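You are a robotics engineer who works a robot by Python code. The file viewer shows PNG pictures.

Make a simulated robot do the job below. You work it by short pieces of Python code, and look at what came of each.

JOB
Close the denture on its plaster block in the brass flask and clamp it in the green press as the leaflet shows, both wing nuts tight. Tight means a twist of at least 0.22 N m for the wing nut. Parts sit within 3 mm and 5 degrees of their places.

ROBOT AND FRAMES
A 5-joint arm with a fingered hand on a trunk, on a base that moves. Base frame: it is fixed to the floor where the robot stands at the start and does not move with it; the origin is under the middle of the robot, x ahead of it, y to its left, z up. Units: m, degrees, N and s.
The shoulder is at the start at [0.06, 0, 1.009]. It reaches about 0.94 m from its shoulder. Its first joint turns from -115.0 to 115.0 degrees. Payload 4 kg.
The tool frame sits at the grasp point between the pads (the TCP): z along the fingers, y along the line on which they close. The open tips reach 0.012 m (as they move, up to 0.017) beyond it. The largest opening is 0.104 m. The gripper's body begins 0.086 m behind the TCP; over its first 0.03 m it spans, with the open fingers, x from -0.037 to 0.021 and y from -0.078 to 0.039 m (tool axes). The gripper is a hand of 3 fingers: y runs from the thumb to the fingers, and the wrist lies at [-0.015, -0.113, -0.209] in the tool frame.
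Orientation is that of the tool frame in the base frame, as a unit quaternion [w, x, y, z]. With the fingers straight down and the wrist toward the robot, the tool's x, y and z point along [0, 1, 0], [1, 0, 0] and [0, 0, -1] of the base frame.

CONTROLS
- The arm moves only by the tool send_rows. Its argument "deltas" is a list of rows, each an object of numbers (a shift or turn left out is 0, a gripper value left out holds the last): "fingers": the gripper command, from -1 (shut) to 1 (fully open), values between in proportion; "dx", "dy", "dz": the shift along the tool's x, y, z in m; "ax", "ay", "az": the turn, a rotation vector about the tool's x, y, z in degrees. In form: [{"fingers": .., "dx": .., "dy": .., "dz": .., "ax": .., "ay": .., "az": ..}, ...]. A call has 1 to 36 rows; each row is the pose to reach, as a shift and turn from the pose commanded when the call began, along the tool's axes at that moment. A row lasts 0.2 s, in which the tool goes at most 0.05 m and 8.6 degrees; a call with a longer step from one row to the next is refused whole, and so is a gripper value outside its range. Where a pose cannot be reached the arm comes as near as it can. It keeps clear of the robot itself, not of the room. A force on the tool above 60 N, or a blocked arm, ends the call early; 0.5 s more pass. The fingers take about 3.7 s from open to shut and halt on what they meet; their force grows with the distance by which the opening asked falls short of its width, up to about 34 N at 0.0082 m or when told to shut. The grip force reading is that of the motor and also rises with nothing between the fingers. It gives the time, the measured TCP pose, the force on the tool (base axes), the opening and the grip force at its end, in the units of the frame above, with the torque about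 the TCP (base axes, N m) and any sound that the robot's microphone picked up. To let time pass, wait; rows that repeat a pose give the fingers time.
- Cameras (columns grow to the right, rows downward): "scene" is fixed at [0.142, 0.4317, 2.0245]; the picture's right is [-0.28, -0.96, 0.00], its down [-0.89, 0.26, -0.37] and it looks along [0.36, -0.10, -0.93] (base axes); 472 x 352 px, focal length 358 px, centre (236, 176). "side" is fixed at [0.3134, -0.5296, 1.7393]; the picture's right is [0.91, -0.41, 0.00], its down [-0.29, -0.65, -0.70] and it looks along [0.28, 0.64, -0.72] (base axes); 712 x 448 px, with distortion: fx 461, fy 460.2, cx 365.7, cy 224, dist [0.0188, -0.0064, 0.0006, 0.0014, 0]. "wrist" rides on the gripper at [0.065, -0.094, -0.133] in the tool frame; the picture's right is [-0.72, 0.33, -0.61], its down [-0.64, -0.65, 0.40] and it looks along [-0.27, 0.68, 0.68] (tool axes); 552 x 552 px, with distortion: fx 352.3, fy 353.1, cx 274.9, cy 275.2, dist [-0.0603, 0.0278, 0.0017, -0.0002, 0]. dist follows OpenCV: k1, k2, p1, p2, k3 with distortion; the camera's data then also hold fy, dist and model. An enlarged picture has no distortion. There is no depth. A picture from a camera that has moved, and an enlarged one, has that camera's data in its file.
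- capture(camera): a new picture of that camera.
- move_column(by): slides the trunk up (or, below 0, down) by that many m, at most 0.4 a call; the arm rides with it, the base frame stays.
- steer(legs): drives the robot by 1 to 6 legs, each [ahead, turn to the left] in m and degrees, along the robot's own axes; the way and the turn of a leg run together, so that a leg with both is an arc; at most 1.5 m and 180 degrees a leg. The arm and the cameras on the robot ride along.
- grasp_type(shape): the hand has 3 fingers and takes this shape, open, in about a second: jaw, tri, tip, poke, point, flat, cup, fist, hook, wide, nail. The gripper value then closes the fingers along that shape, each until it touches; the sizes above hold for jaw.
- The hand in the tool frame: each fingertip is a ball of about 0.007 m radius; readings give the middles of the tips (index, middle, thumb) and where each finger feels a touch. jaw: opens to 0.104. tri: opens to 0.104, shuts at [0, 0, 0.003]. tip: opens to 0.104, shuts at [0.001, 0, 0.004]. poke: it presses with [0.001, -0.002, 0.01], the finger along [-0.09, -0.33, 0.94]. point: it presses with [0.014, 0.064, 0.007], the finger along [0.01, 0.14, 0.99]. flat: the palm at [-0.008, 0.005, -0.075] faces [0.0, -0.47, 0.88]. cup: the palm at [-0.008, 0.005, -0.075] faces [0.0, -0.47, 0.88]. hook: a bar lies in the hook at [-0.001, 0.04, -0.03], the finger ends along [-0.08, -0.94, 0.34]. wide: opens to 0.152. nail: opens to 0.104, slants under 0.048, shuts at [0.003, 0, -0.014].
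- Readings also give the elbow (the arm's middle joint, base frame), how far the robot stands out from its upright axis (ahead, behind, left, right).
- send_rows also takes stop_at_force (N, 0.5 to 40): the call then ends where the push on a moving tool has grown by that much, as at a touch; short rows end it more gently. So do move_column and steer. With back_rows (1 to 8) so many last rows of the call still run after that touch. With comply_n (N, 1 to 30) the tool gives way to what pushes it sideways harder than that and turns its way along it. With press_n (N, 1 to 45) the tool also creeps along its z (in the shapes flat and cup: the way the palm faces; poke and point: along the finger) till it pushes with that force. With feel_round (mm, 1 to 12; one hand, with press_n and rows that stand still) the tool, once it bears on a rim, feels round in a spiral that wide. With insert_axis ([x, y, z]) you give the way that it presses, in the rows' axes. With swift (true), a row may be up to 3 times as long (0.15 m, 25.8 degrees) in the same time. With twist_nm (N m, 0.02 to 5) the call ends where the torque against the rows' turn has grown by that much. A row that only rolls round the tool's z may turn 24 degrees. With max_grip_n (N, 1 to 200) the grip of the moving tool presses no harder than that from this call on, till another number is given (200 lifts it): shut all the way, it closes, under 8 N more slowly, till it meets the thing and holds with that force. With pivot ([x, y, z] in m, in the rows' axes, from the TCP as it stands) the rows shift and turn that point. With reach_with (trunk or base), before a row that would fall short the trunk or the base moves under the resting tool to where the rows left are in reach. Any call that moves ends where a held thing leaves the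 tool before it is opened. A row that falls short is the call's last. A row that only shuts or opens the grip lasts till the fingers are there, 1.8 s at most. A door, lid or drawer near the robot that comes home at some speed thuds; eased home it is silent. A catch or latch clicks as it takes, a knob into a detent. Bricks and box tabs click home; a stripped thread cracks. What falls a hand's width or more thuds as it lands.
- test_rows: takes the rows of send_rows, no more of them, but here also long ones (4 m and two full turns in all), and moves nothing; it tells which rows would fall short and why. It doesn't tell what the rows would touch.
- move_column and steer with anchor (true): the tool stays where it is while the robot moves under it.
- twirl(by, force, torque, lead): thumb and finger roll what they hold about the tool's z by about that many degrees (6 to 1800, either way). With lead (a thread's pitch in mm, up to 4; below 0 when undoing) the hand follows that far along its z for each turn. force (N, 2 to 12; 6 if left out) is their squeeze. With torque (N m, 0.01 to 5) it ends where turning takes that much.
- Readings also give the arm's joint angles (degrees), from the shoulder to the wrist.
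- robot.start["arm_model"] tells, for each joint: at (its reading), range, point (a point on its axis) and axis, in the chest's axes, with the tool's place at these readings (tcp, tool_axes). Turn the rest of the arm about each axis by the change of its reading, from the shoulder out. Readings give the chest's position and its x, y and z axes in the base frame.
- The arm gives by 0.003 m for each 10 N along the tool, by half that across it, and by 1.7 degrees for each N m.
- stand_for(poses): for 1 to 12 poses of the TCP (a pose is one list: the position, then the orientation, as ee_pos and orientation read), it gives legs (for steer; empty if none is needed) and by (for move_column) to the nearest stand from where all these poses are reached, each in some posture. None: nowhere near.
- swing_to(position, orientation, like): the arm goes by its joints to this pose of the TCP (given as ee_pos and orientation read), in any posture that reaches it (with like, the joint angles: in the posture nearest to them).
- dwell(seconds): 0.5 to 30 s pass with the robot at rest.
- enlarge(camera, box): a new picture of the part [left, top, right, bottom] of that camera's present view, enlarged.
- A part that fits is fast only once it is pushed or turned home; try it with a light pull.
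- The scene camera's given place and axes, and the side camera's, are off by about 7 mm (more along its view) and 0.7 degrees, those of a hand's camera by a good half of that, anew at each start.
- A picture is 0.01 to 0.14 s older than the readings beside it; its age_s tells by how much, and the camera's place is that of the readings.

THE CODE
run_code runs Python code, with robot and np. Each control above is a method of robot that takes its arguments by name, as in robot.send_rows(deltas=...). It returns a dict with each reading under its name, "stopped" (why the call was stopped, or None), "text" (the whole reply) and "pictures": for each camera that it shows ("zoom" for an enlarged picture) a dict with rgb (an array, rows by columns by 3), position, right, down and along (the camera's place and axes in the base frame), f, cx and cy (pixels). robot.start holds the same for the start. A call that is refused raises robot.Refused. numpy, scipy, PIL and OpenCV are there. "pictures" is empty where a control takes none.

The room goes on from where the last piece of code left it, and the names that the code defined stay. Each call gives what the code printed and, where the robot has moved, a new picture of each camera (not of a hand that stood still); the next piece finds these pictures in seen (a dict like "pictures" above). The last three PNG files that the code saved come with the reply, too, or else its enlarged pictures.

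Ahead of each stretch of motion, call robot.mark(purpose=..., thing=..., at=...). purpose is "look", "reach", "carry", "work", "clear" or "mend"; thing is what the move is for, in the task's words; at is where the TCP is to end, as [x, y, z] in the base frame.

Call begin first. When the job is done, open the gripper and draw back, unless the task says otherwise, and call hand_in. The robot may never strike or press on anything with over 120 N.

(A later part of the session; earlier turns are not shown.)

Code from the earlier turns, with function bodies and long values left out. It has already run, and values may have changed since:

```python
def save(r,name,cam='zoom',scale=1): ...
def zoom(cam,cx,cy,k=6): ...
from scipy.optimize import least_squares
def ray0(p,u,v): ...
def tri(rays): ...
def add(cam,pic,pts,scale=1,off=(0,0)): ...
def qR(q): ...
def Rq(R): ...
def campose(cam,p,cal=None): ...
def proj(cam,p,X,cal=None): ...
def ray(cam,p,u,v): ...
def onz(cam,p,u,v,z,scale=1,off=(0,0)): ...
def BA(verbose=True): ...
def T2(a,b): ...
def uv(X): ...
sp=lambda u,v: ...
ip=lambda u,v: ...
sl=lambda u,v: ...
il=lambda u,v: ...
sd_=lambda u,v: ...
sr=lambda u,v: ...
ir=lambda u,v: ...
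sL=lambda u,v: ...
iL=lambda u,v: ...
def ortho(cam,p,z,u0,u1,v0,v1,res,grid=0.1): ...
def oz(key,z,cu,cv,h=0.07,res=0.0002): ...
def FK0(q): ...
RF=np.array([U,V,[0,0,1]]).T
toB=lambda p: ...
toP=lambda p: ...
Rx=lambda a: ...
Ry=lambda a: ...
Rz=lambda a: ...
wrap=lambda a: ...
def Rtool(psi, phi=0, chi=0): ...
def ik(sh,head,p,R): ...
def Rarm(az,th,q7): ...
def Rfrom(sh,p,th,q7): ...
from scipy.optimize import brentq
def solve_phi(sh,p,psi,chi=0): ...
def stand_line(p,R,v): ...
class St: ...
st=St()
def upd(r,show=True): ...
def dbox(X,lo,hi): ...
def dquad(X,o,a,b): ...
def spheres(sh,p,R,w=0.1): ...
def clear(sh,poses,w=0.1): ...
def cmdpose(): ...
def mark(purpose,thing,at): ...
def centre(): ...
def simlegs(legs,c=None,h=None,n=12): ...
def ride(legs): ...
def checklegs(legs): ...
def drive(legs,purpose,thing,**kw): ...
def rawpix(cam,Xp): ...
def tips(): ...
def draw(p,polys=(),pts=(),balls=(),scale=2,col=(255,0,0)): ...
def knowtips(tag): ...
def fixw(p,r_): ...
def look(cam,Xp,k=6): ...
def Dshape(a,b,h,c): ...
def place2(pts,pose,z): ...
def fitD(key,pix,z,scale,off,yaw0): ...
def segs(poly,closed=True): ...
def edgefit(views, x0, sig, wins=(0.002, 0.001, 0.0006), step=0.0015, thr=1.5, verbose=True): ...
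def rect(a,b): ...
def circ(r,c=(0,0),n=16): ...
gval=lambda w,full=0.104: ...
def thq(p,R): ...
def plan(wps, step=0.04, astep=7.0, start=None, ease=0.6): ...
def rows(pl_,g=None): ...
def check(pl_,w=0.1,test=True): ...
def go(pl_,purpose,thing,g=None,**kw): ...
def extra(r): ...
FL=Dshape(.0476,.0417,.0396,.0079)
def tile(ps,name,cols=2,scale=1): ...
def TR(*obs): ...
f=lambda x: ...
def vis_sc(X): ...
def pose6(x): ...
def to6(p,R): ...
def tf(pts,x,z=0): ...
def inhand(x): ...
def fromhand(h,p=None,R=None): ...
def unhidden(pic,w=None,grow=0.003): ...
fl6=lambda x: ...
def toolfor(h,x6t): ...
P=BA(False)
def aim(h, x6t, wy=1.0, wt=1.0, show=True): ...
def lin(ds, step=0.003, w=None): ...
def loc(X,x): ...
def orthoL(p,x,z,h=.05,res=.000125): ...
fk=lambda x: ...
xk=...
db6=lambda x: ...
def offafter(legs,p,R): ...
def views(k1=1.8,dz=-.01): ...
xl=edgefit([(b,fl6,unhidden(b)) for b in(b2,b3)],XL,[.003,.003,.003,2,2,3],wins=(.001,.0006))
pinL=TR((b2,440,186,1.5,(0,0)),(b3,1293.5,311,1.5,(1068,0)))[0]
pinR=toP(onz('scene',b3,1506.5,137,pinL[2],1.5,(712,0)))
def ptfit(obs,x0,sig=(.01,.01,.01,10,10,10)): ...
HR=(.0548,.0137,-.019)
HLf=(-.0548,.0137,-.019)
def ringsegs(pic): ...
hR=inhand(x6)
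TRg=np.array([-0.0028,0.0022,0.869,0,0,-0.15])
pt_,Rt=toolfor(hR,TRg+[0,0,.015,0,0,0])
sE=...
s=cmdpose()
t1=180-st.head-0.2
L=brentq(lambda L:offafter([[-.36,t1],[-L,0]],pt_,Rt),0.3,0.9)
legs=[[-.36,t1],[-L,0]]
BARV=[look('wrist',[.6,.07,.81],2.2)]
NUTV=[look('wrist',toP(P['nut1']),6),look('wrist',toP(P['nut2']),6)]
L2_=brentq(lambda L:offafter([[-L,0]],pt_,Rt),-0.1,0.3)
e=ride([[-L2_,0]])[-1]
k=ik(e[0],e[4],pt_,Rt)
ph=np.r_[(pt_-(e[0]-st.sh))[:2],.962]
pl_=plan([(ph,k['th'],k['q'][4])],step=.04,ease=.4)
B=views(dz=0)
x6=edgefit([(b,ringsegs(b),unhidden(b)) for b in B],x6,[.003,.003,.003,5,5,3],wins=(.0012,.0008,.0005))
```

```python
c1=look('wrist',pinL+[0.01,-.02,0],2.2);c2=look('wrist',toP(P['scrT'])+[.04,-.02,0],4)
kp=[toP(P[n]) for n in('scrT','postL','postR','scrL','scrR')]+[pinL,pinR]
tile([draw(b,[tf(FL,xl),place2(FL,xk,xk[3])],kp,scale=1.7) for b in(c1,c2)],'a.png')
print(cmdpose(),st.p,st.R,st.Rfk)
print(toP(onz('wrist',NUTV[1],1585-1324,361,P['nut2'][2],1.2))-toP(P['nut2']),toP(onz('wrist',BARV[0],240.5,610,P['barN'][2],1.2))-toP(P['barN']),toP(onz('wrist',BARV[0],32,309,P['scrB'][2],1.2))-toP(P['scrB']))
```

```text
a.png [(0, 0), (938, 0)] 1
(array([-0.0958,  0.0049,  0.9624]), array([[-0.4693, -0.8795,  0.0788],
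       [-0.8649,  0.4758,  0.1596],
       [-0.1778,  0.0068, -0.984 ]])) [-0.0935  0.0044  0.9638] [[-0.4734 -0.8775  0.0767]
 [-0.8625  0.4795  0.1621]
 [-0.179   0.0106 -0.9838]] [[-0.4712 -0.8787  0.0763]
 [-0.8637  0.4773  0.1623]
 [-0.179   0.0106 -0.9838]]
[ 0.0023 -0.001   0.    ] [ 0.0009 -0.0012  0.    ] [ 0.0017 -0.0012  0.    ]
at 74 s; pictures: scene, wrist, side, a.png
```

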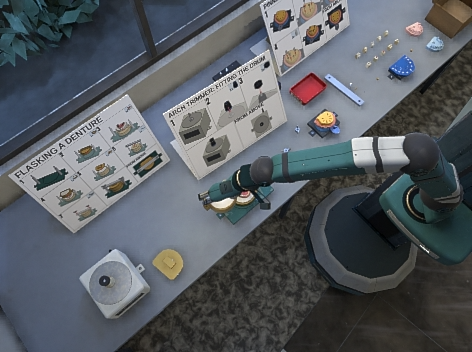

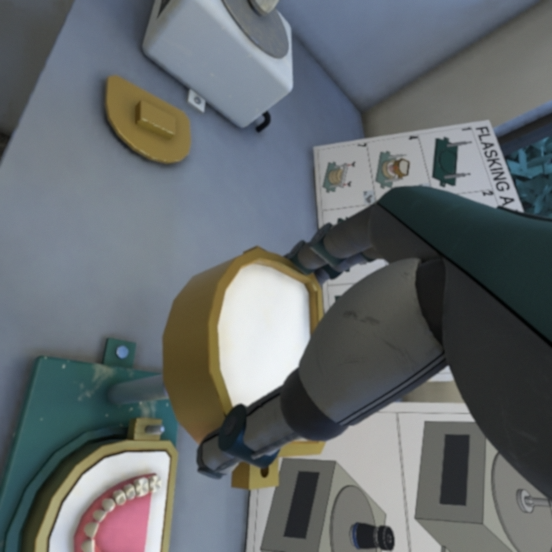

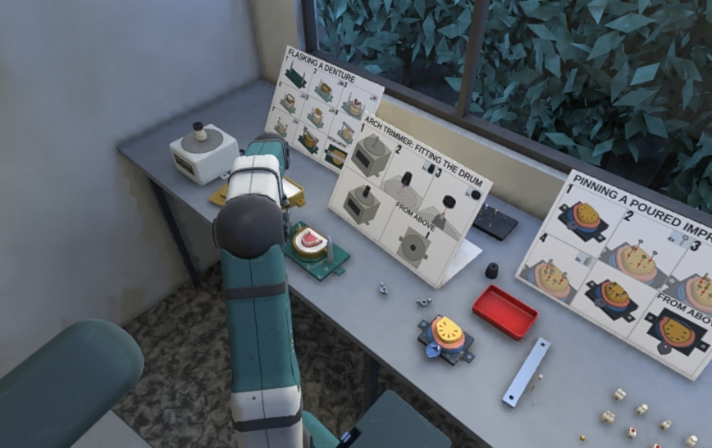

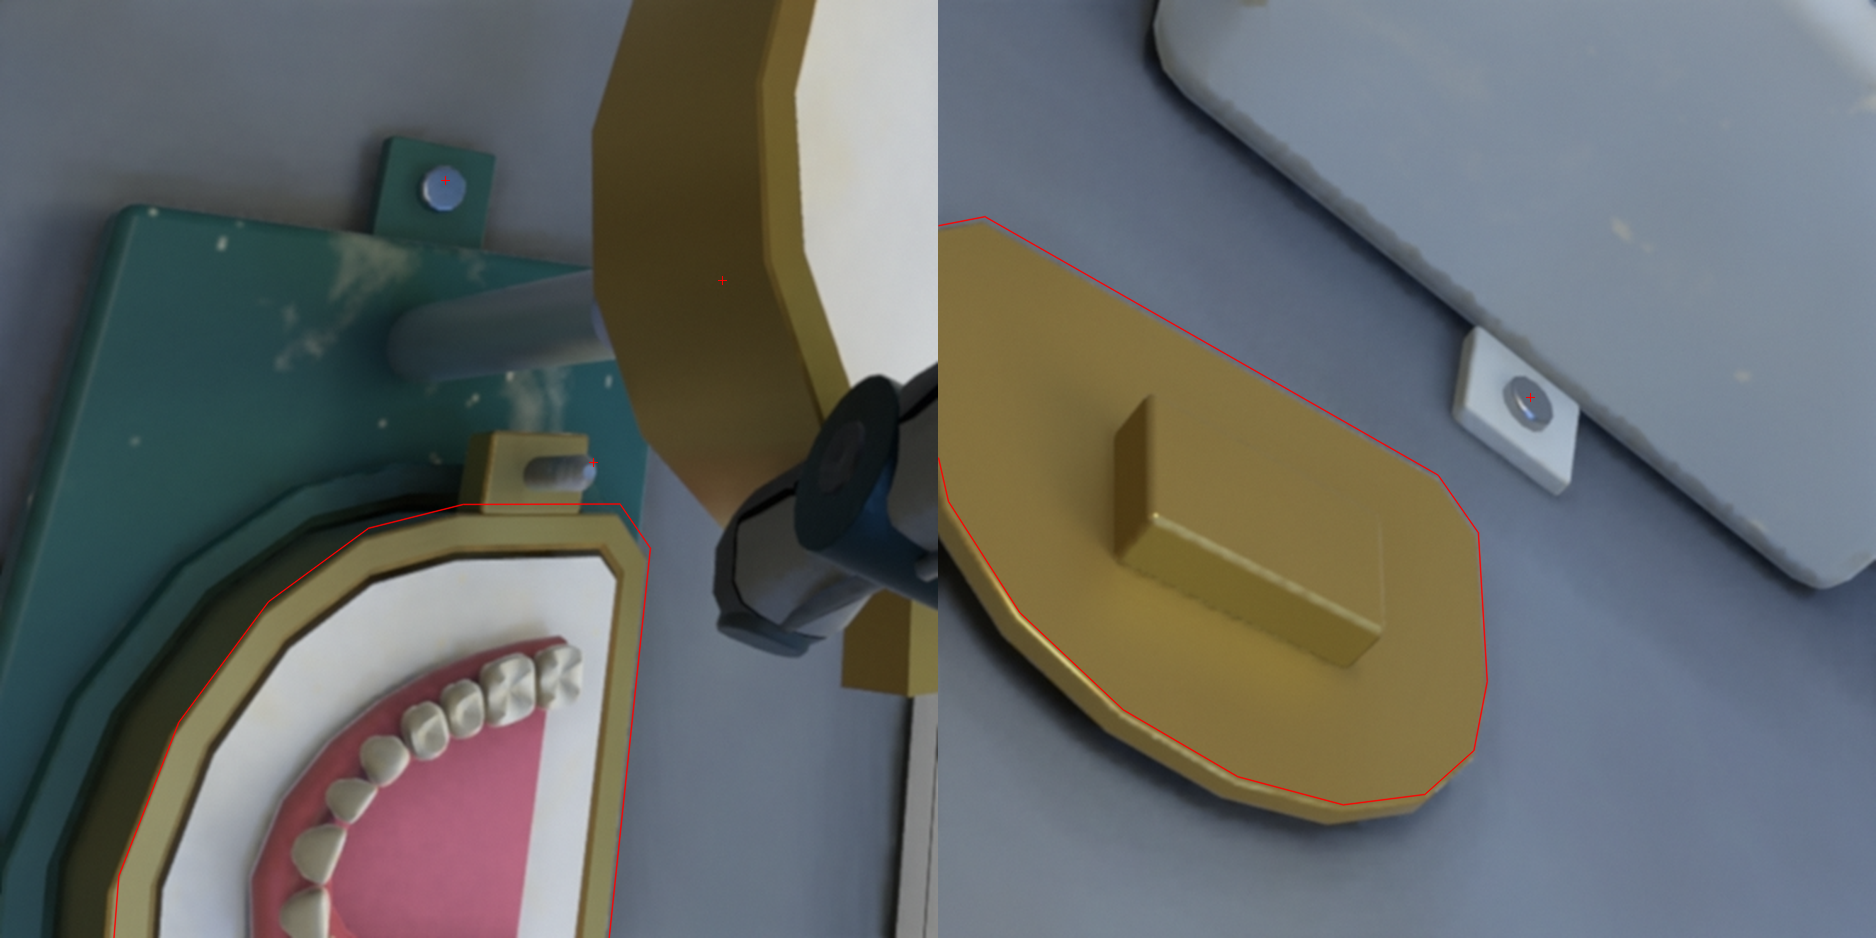

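```python
def ptfit2(obs,x0,static=(),sig=(.01,.01,.01,10,10,10,.0015,.0015,.001)):
    # as ptfit, with a free shift of the wrist camera held by fixed points
    x0=np.r_[x0,0,0,0]
    def one(p,X,sc,off,u,v,d):
        X=X-d if p['cam']=='wrist' else X;k=p['f']/np.linalg.norm(toB(X)-p['position'])
        return (proj(p['cam'],p,toB(X))-[(u-off[0]+.5)/sc-.5,(v-off[1]+.5)/sc-.5])/k/.0004
    def res(x):
        r=[(x-x0)/np.array(sig)]
        for p,sc,off,pts in obs: r+=[one(p,tf(np.array([L]),x)[0],sc,off,*q,x[6:]) for L,q in pts]
        for p,sc,off,pts in static: r+=[one(p,np.array(L),sc,off,*q,x[6:]) for L,q in pts]
        return np.concatenate(r)
    s=least_squares(res,x0,x_scale=sig);print('ptfit',s.x,'max mm',(np.abs(s.fun[9:]).max()*.4).round(2));return s.x[:6],s.x[6:]
def shifted(p,d): q=dict(p);q['position']=p['position']+RF@d;return q
x6,d=ptfit2([(B[0],1.5,(0,0),[(HR,(404,759)),((.0476,.0317,0),(553,713)),((0,-.0417,0),(254,362)),((0,-.0417,-.0317),(133,400))]),(B[1],1.5,(828,0),[(HR,(1531,437)),((.0476,.0317,0),(1557,345)),((.0397,.0396,0),(1558,318))]),(B[2],1.5,(0,828),[(HLf,(211,1177)),((0,-.0417,0),(337,1211)),((0,-.0417,-.0317),(340,1240))])],x6,[(B[0],1.5,(0,0),[(toP(P['scrL']),(24,441)),(pinL,(131,647))])])
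Bs=(shifted(B[0],d),B[1],B[2])
x6=edgefit([(b,ringsegs(b),unhidden(b)) for b in Bs],x6,[.003,.003,.003,5,5,3],wins=(.0008,.0005));hR=inhand(x6)
pt_,Rt=toolfor(hR,TRg+[0,0,.015,0,0,0]);L2_=brentq(lambda L:offafter([[-L,0]],pt_,Rt),-0.1,0.3);print(L2_)
e=ride([[-L2_,0]])[-1];print(clear(e[0],[toolfor(hR,TRg)],.108),clear(e[0],[toolfor(hR,TRg)],.098))
drive([[-L2_,0]],'carry','upper half of the brass flask')
B=views(dz=-.02);x6=fromhand(hR);print(x6)
tile([draw(b,[tf(FL,x6),tf(FL,x6,-.0317),tf(FL,xl)],list(tf(np.array([HR,HLf]),x6))+kp,scale=1.5) for b in B],'a.png')
```

```text
ptfit [ -0.107    0.0221   0.9376 -12.4178 -23.978  -15.0781  -0.0092   0.0026  -0.0067] max mm 15.99
fit [ -0.1069   0.0222   0.9378 -12.5677 -23.5226 -14.6085] n 123 med mm 0.31
Traceback (most recent call last):
  File "code43", line 18, in <module>
    pt_,Rt=toolfor(hR,TRg+[0,0,.015,0,0,0]);L2_=brentq(lambda L:offafter([[-L,0]],pt_,Rt),-0.1,0.3);print(L2_)
                                                ~~~~~~^^^^^^^^^^^^^^^^^^^^^^^^^^^^^^^^^^^^^^^^^^^^^
ValueError: f(a) and f(b) must have different signs
at 74 s; pictures: none, as the robot has not moved
```

```python
x6,d=ptfit2([(B[0],1.5,(0,0),[(HR,(404,759)),((.0476,.0317,0),(553,713)),((0,-.0417,0),(254,362)),((0,-.0417,-.0317),(133,400))]),(B[1],1.5,(828,0),[(HR,(1531,437)),((.0476,.0317,0),(1557,345)),((.0397,.0396,0),(1558,318))]),(B[2],1.5,(0,828),[(HLf,(211,1177)),((-.0337,-.0295,0),(337,1211)),((-.0337,-.0295,-.0317),(340,1240))])],np.array([-0.0935,0.0035,0.9706,-1,1,0]),[(B[0],1.5,(0,0),[(toP(P['scrL']),(24,441)),(pinL,(131,647))])])
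Bs=(shifted(B[0],d),B[1],B[2])
x6=edgefit([(b,ringsegs(b),unhidden(b)) for b in Bs],x6,[.003,.003,.003,5,5,3],wins=(.0008,.0005));hR=inhand(x6)
assert np.abs(x6[3:]).max()<3
pt_,Rt=toolfor(hR,TRg+[0,0,.015,0,0,0]);L2_=brentq(lambda L:offafter([[-L,0]],pt_,Rt),-0.1,0.3);print(L2_)
e=ride([[-L2_,0]])[-1];print(clear(e[0],[toolfor(hR,TRg)],.108),clear(e[0],[toolfor(hR,TRg)],.098))
drive([[-L2_,0]],'carry','upper half of the brass flask')
B=views(dz=-.02);x6=fromhand(hR);print(x6)
tile([draw(b,[tf(FL,x6),tf(FL,x6,-.0317),tf(FL,xl)],list(tf(np.array([HR,HLf]),x6))+kp,scale=1.5) for b in B],'a.png')
```

```text
ptfit [-0.0932  0.0036  0.9703 -1.524   0.5512 -0.1584 -0.0021  0.0003 -0.0004] max mm 0.59
fit [-0.0934  0.0037  0.9702 -2.1187  0.82    0.2847] n 344 med mm 0.15
0.035187321981123766
{'postL': (0.005, 'fing'), 'postR': (0.019, 'thumb')} {'postL': (0.006, 'fing'), 'postR': (0.02, 'thumb')}
end sh [ 0.4376 -0.432   1.0091] head 179.3 tcp [-0.0583  0.004   0.9638] arm {'postL': (0.048, 'fing')} max v -0.432 leg 0.404 wall 1.312
t 75.1 stop None p [-0.0594  0.0053  0.9621] F [ 0.  -0.4 -5.7] T [-0.02 -0.   -0.02] w 0.0975 27.7 q [41.0, 30.5, 0.0, 83.7, 0.0, 27.2, -16.6] sh [ 0.4361 -0.4312  1.0076] head 179.24
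time: 75.1
[-0.0593  0.0045  0.9685 -2.1752  0.7045  0.386 ]
a.png [(0, 0), (828, 0), (0, 828)] 1
at 75 s; pictures: scene, wrist, side, a.png
```

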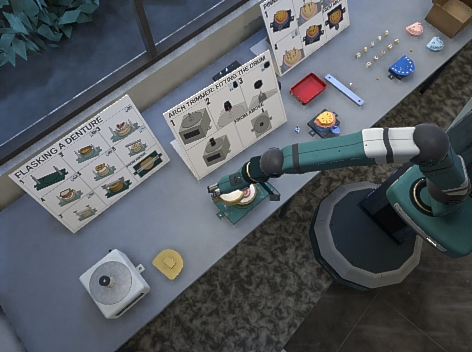

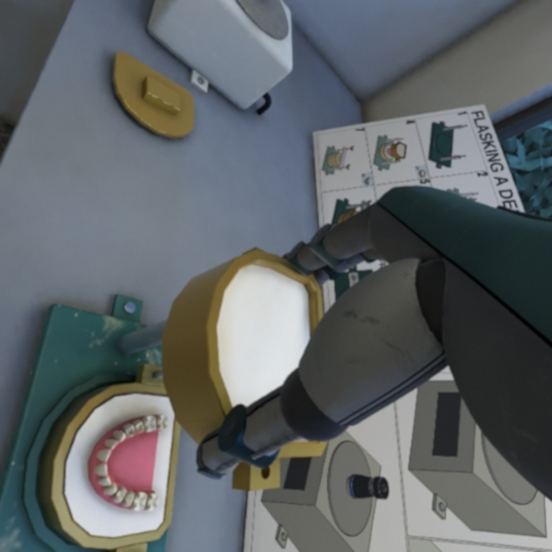

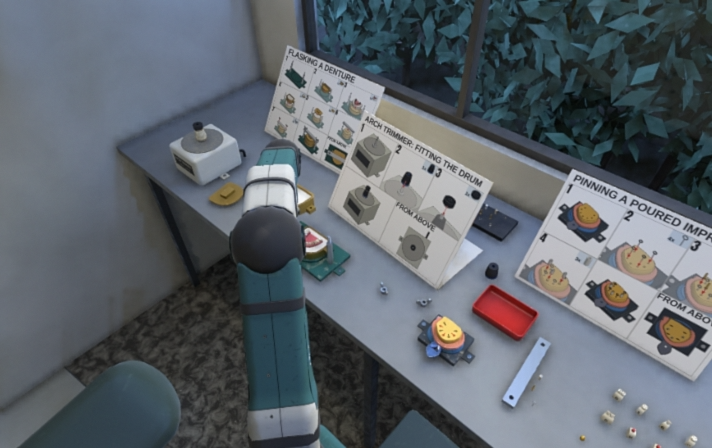

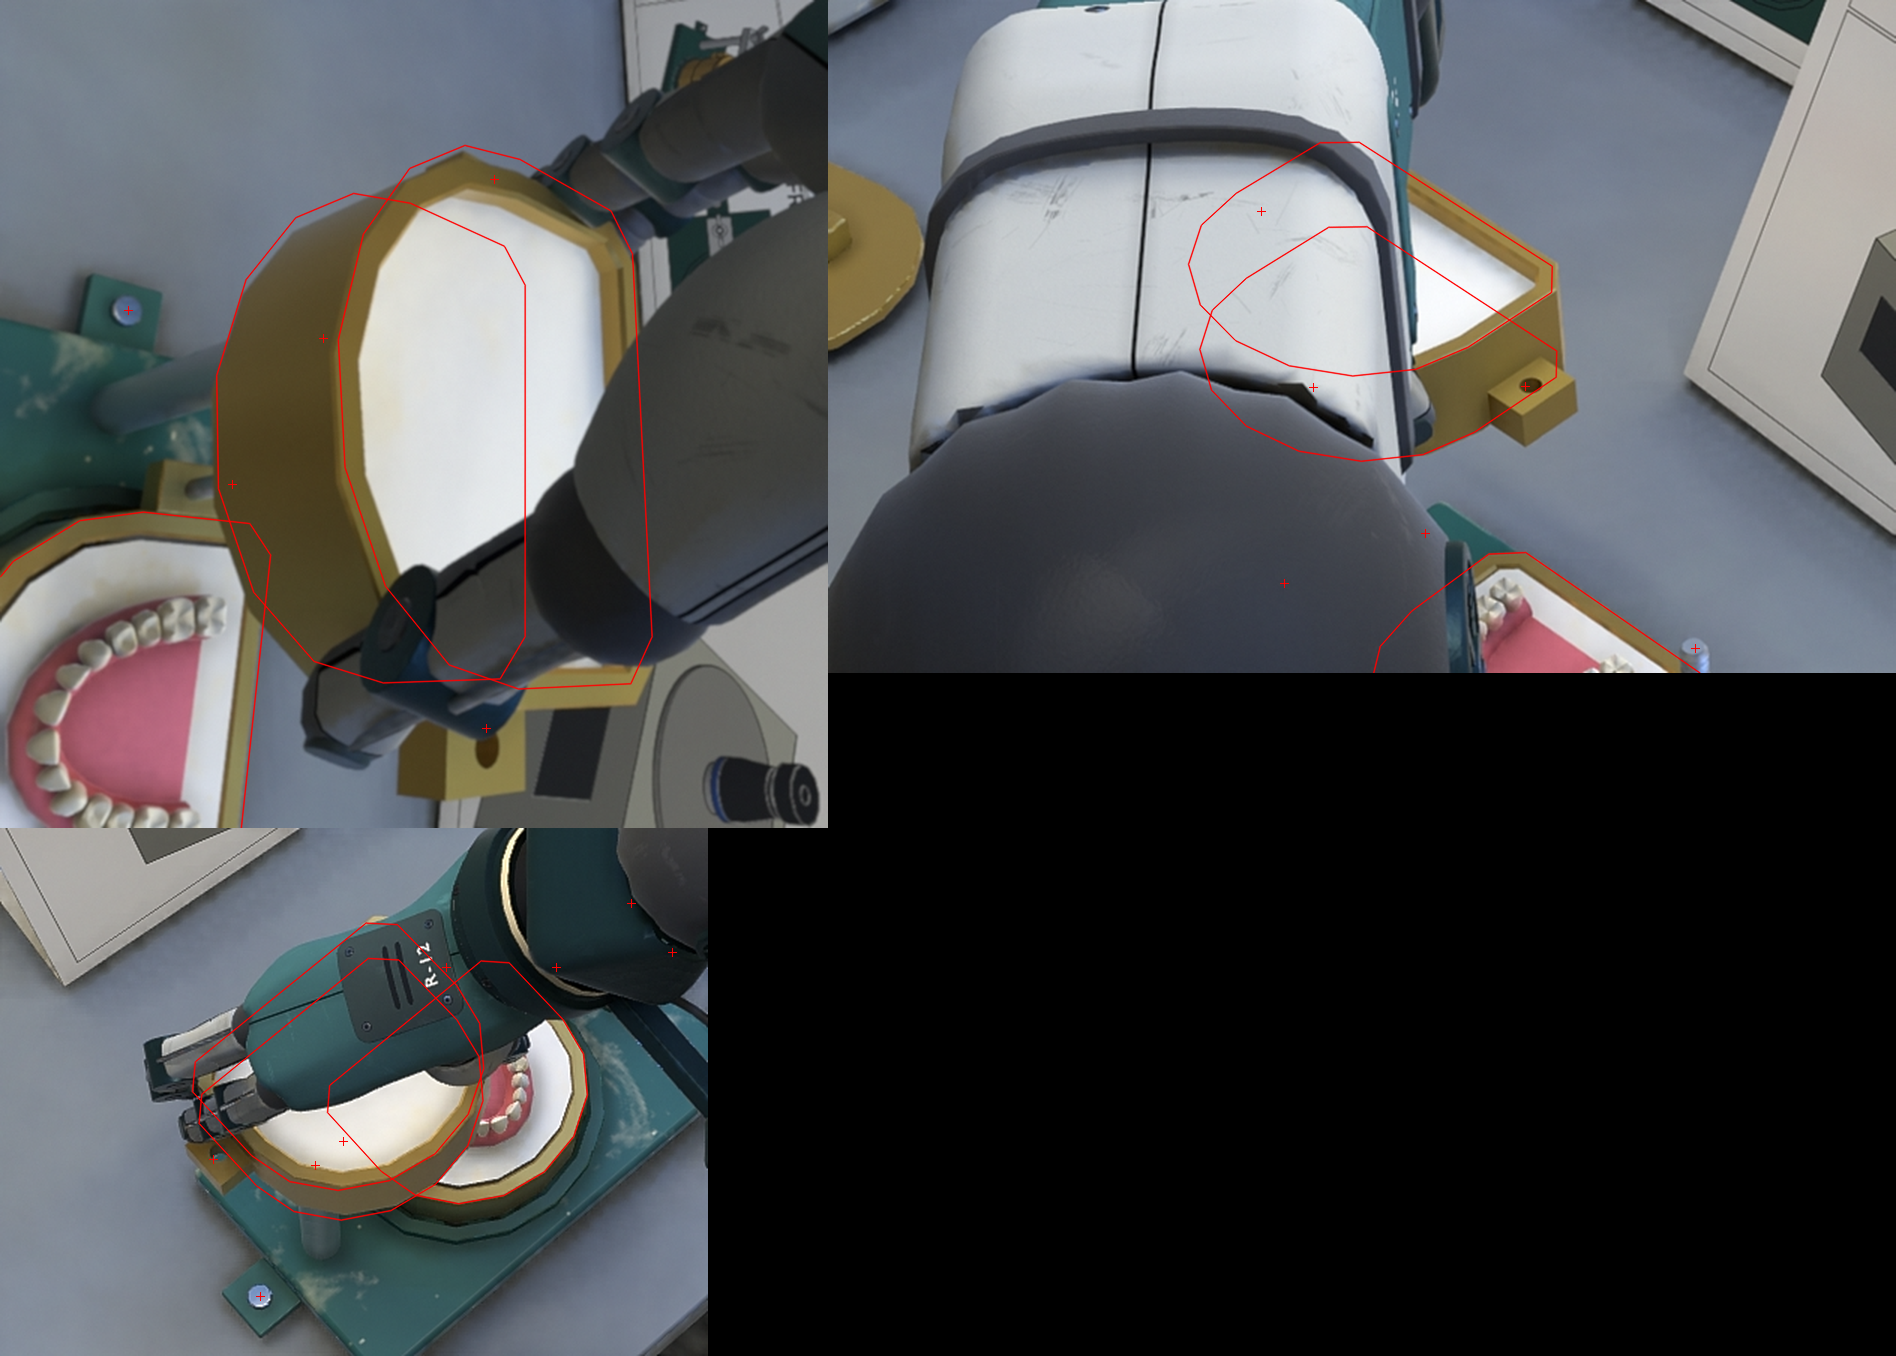

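```python
x6=x6-np.r_[d,0,0,0]
x6=edgefit([(b,ringsegs(b),unhidden(b)) for b in B],x6,[.003,.003,.003,5,5,3],wins=(.0008,.0005));hR=inhand(x6)
w=aim(hR,TRg+[0,0,.024,0,0,0],wy=2); pl_=plan([(w[0]+[-.004,0,.062],w[1],w[2]),(w[0]+[0,0,.04],w[1],w[2]),w],step=.018,ease=.4)
if check(pl_,.098): go(pl_,'carry','upper half of the brass flask')
B=views(1.7,dz=-.015);x6=fromhand(hR);print(x6,cmdpose()[0])
x6=edgefit([(b,ringsegs(b),unhidden(b)) for b in B],x6,[.003,.003,.003,5,5,3],wins=(.0008,.0005))
tile([draw(b,[tf(FL,x6),tf(FL,x6,-.0317),tf(FL,xl)],list(tf(np.array([HR,HLf]),x6))+kp,scale=s_) for b,s_ in zip(B,(1.5,1.5,2))],'a.png')
```

```text
fit [-0.0567  0.0042  0.9685 -1.8558  0.2213 -0.3561] n 281 med mm 0.13
aim [-0.0054  0.0035  0.8866] left over deg [ 0.66 -0.66 -0.18]
8 rows ok True qmin [ 41.  25.  85.  11. -21.] qmax [ 44.  29.  99.  26. -17.] {'postL': (0.007, 'fing'), 'postR': (0.021, 'thumb')}
every row is in reach
t 77.0 stop None p [-0.0055  0.0041  0.8861] F [-0.8 -0.3 -6.2] T [-0.02 -0.   -0.01] w 0.0975 27.6 q [44.0, 29.7, 0.0, 99.0, 0.0, 11.7, -20.4] sh [ 0.4371 -0.432   1.0081] head 179.25
   fingertips: [[0.0059, 0.055, 0.0037], [-0.0098, 0.0575, 0.0053], [0.0009, -0.0549, 0.0033]] | touch: [[0.0045, 0.0495, -0.0063], [-0.009, 0.053, 0.0048], [-0.0001, -0.0486, -0.0068]] | joints allow a turn about the tool's z of: [0.0, 0.0]
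[-0.0029  0.0028  0.8925  0.3626 -0.7442 -0.4818] [-0.0052  0.0038  0.8867]
fit [-0.0037  0.0027  0.8924  0.6703 -1.5743  0.6077] n 305 med mm 0.21
a.png [(0, 0), (828, 0), (0, 828)] 1
at 77 s; pictures: scene, wrist, side, a.png
```

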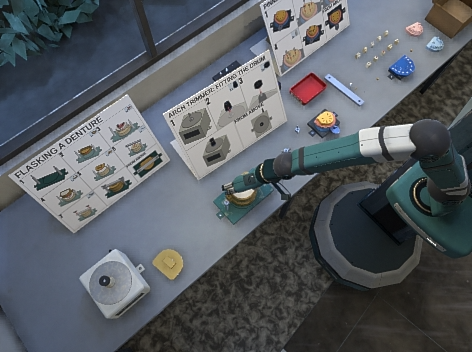

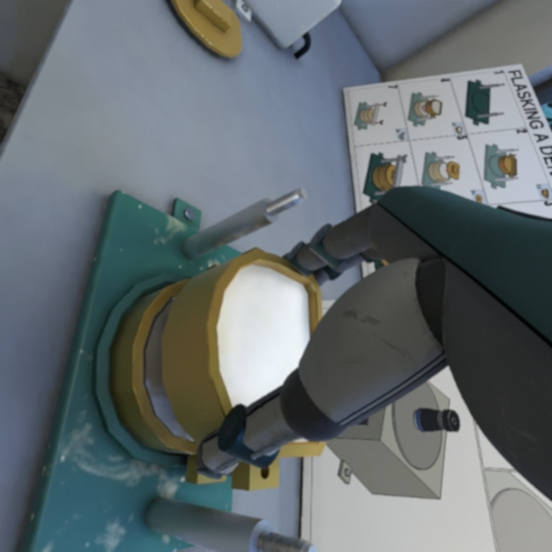

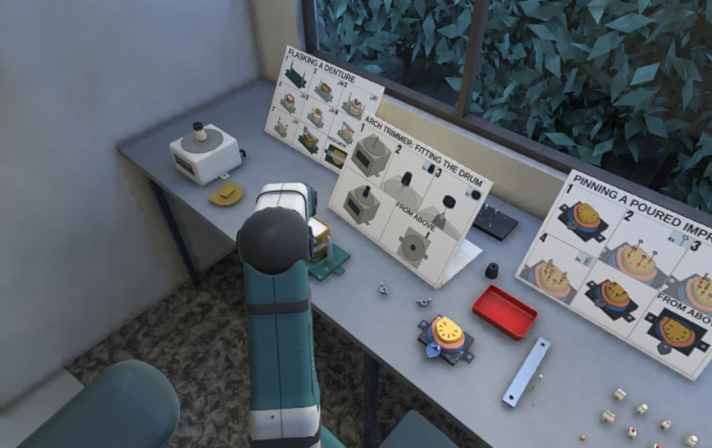

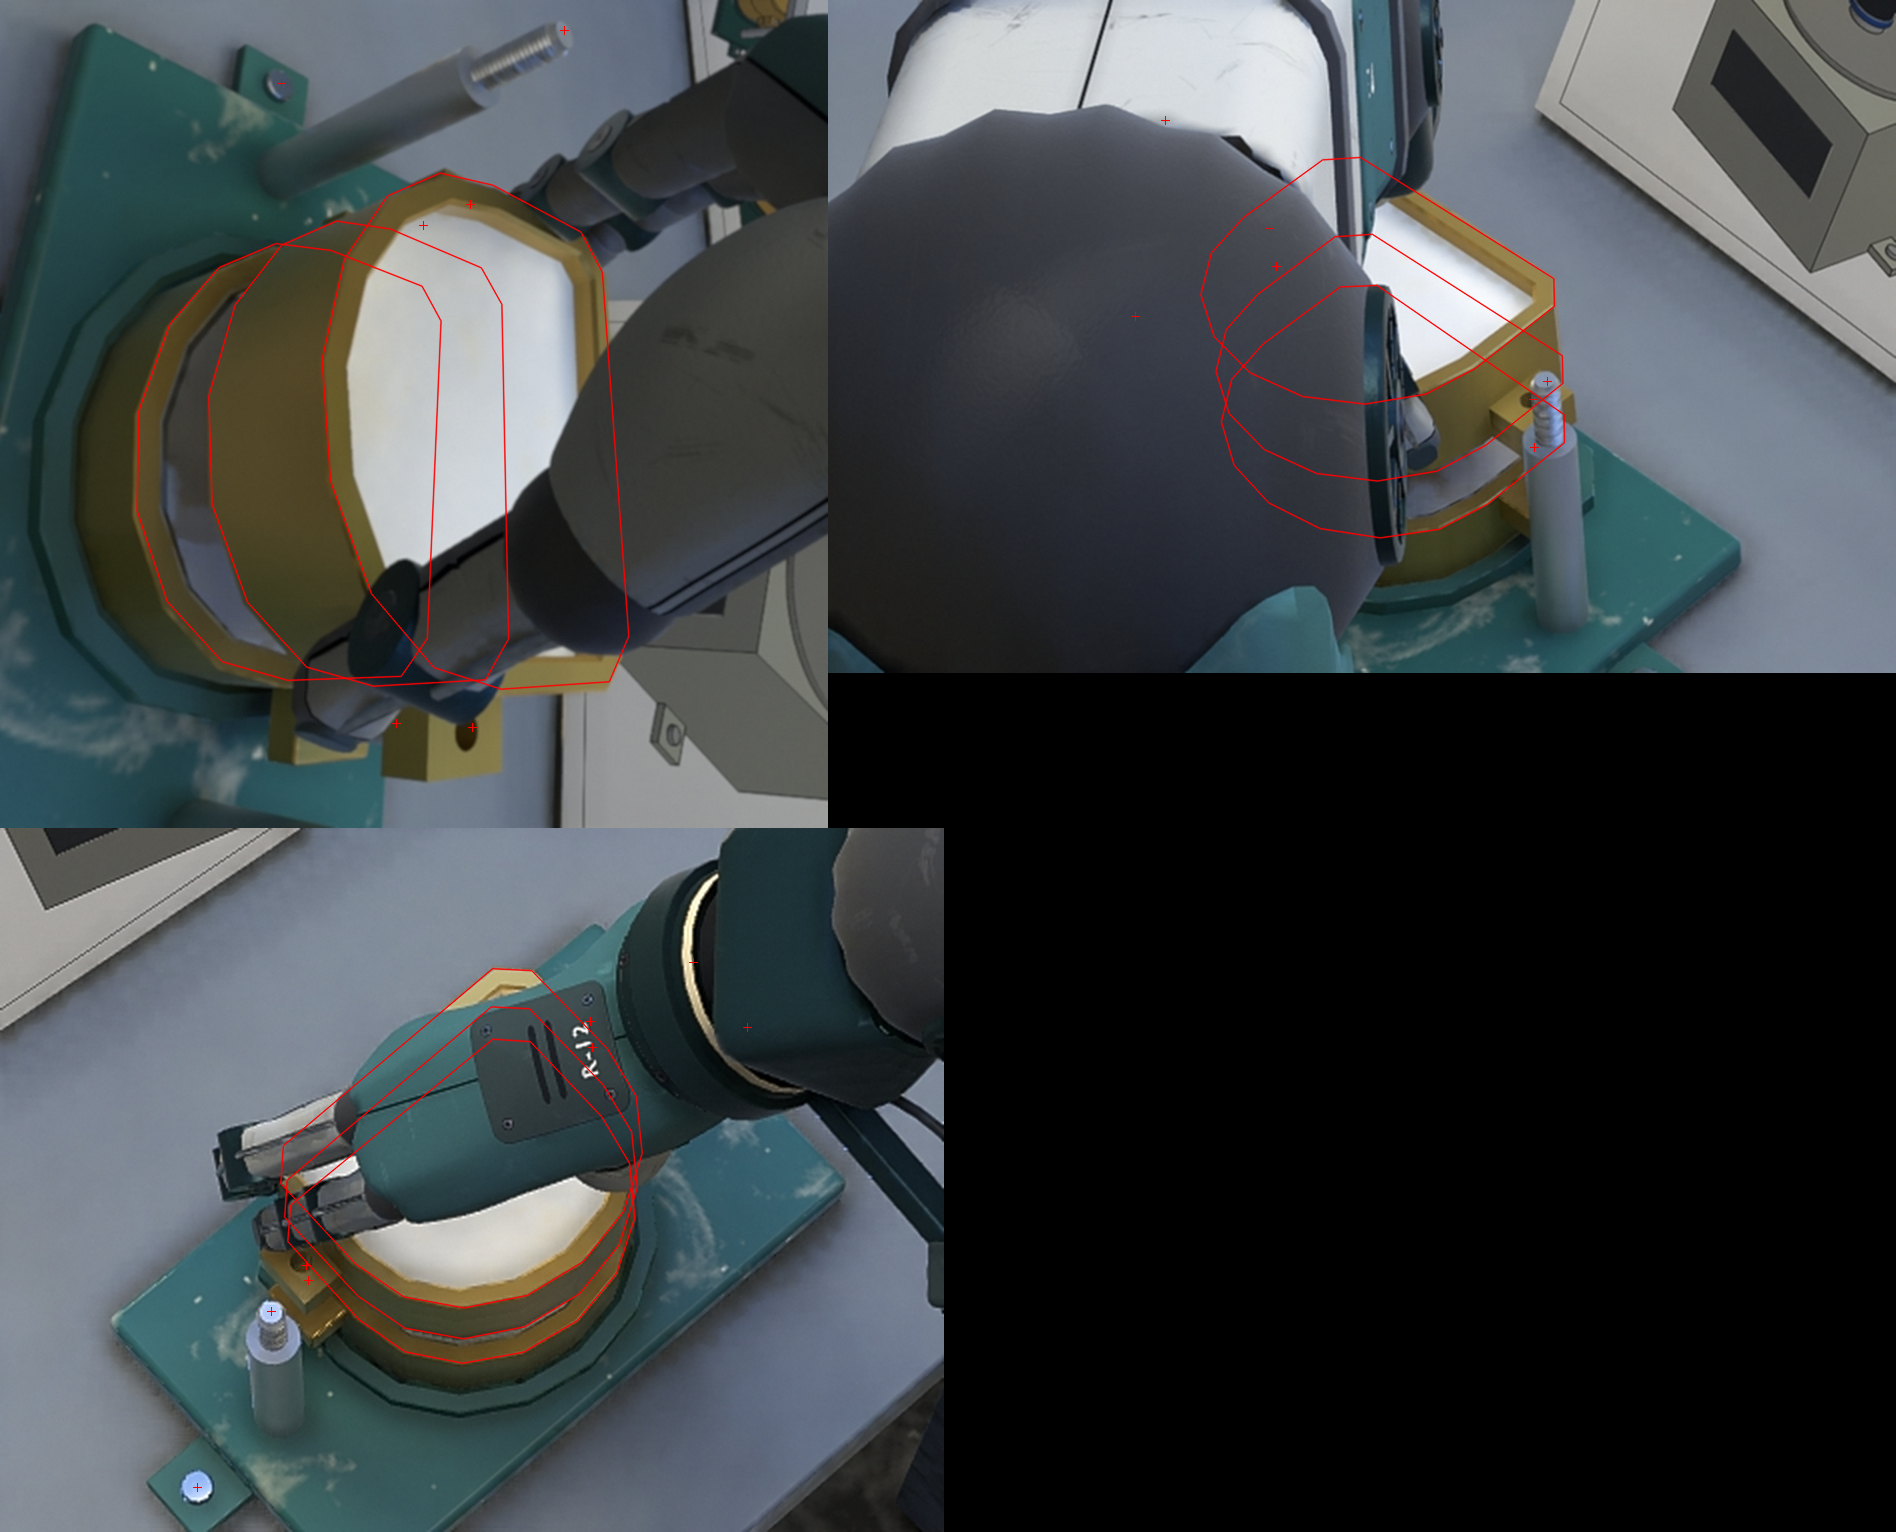

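```python
x6,d=ptfit2([(B[0],1.5,(0,0),[(HR,(466,734)),((.0476,.0317,0),(607,691)),((0,-.0417,0),(321,361)),((0,-.0417,-.0317),(207,398))]),(B[1],1.5,(828,0),[(HR,(1530,400)),((.0476,.0317,0),(1554,306)),((.0397,.0396,0),(1554,278))]),(B[2],2,(0,828),[(HLf,(301,1262)),((-.0337,-.0295,0),(462,1307)),((.0397,.0396,0),(493,969)),((.0476,.0317,0),(531,970))])],x6,[(B[0],1.5,(0,0),[(toP(P['scrL']),(279,85)),(toP(P['postL']),(563,36))])])
hb=tf(np.array([(-.0548,.0137,-.0317),(.0548,.0137,-.0317)]),x6);print((hb-[pinL,pinR])*1000)
c1=look('wrist',toP(P['postL'])-[0,0,.01],6);c2=look('scene',pinL,12)
tile([draw(c1,scale=1.6),draw(c2,pts=[pinL,hb[0],tf(np.array([HLf]),x6)[0]],scale=2)],'a.png')
```

```text
ptfit [-0.004   0.0029  0.893   0.8586 -0.6551  0.0209 -0.0015  0.0007 -0.0001] max mm 0.4
[[-1.1241  0.8136  4.5207]
 [-0.7425  1.5351  5.7743]]
a.png [(0, 0), (883, 0)] 1
at 77 s; pictures: a.png
```

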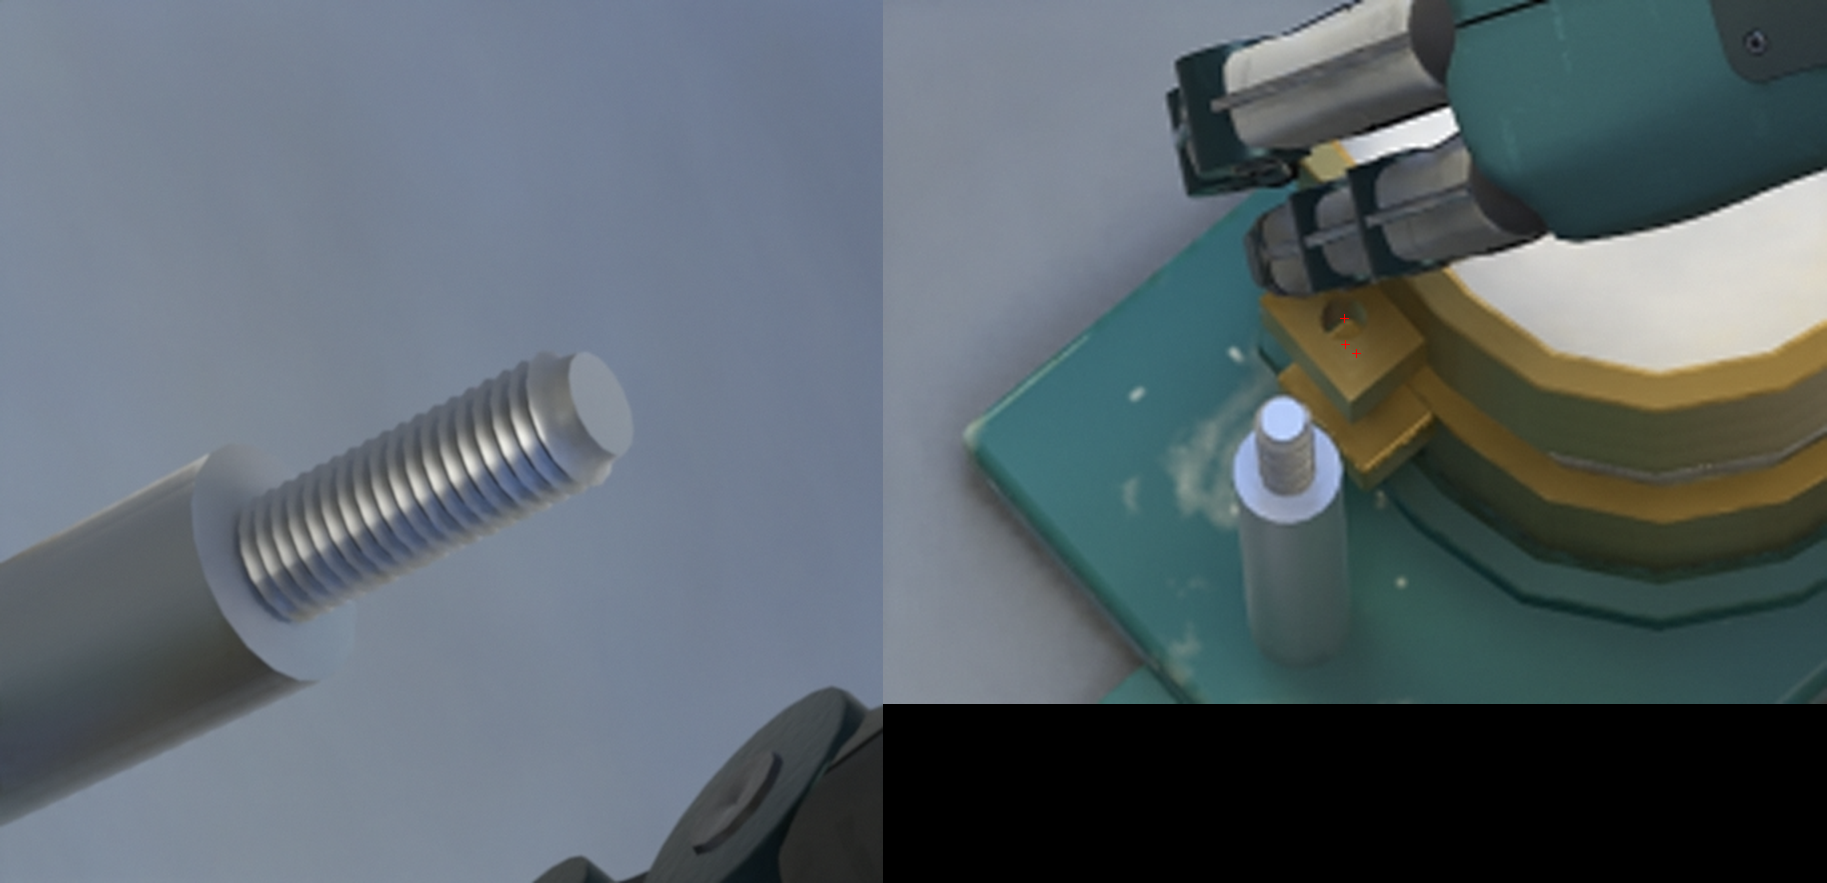

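```python
hR=inhand(x6-np.r_[d,0,0,0])
r=go(lin([[.0009,-.0011,-.002],[.0009,-.0011,-.029]],.003),'carry','upper half of the brass flask',stop_at_force=9)
B=views(1.7,dz=-.005);x6=fromhand(hR);print(x6)
x6=edgefit([(b,fl6,unhidden(b)) for b in B],x6,[.003,.003,.003,5,5,3],wins=(.001,.0005))
tile([draw(b,[tf(FL,x6)],scale=s_) for b,s_ in zip(B,(1.5,1.5,2))],'a.png')
```

```text
t 79.8 stop stopped in row 10: the force on the tool changed by as much as was asked; the commanded pose now lies on the row's line, as far along as the tool got p [-0.0069  0.0012  0.8632] F [-0.1  1.2 -3.2] T [-0.06  0.08  0.04] w 0.0975 27.8 q [43.8, 31.5, 0.0, 100.8, 0.0, 7.6, -20.1] sh [ 0.4357 -0.4316  1.009 ] head 179.25
   fingertips: [[0.005, 0.0565, 0.0037], [-0.0106, 0.0575, 0.0056], [-0.0012, -0.0541, 0.0029]] | touch: [[0.0034, 0.0489, -0.0061], [-0.0096, 0.0527, 0.0041], [-0.0005, -0.0477, -0.0073]] | joints allow a turn about the tool's z of: [0.0, 0.0] | stopped in row 10: the force on the tool changed by as much as was asked; the commanded pose now lies on the row's line, as far along as the tool got
[-0.0038 -0.0007  0.8701  1.2157 -0.1957  0.0788]
fit [-0.0041  0.0006  0.8694  0.654   0.4207  0.2636] n 183 med mm 0.17
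a.png [(0, 0), (828, 0), (0, 828)] 1
at 80 s; pictures: scene, wrist, side, a.png
```

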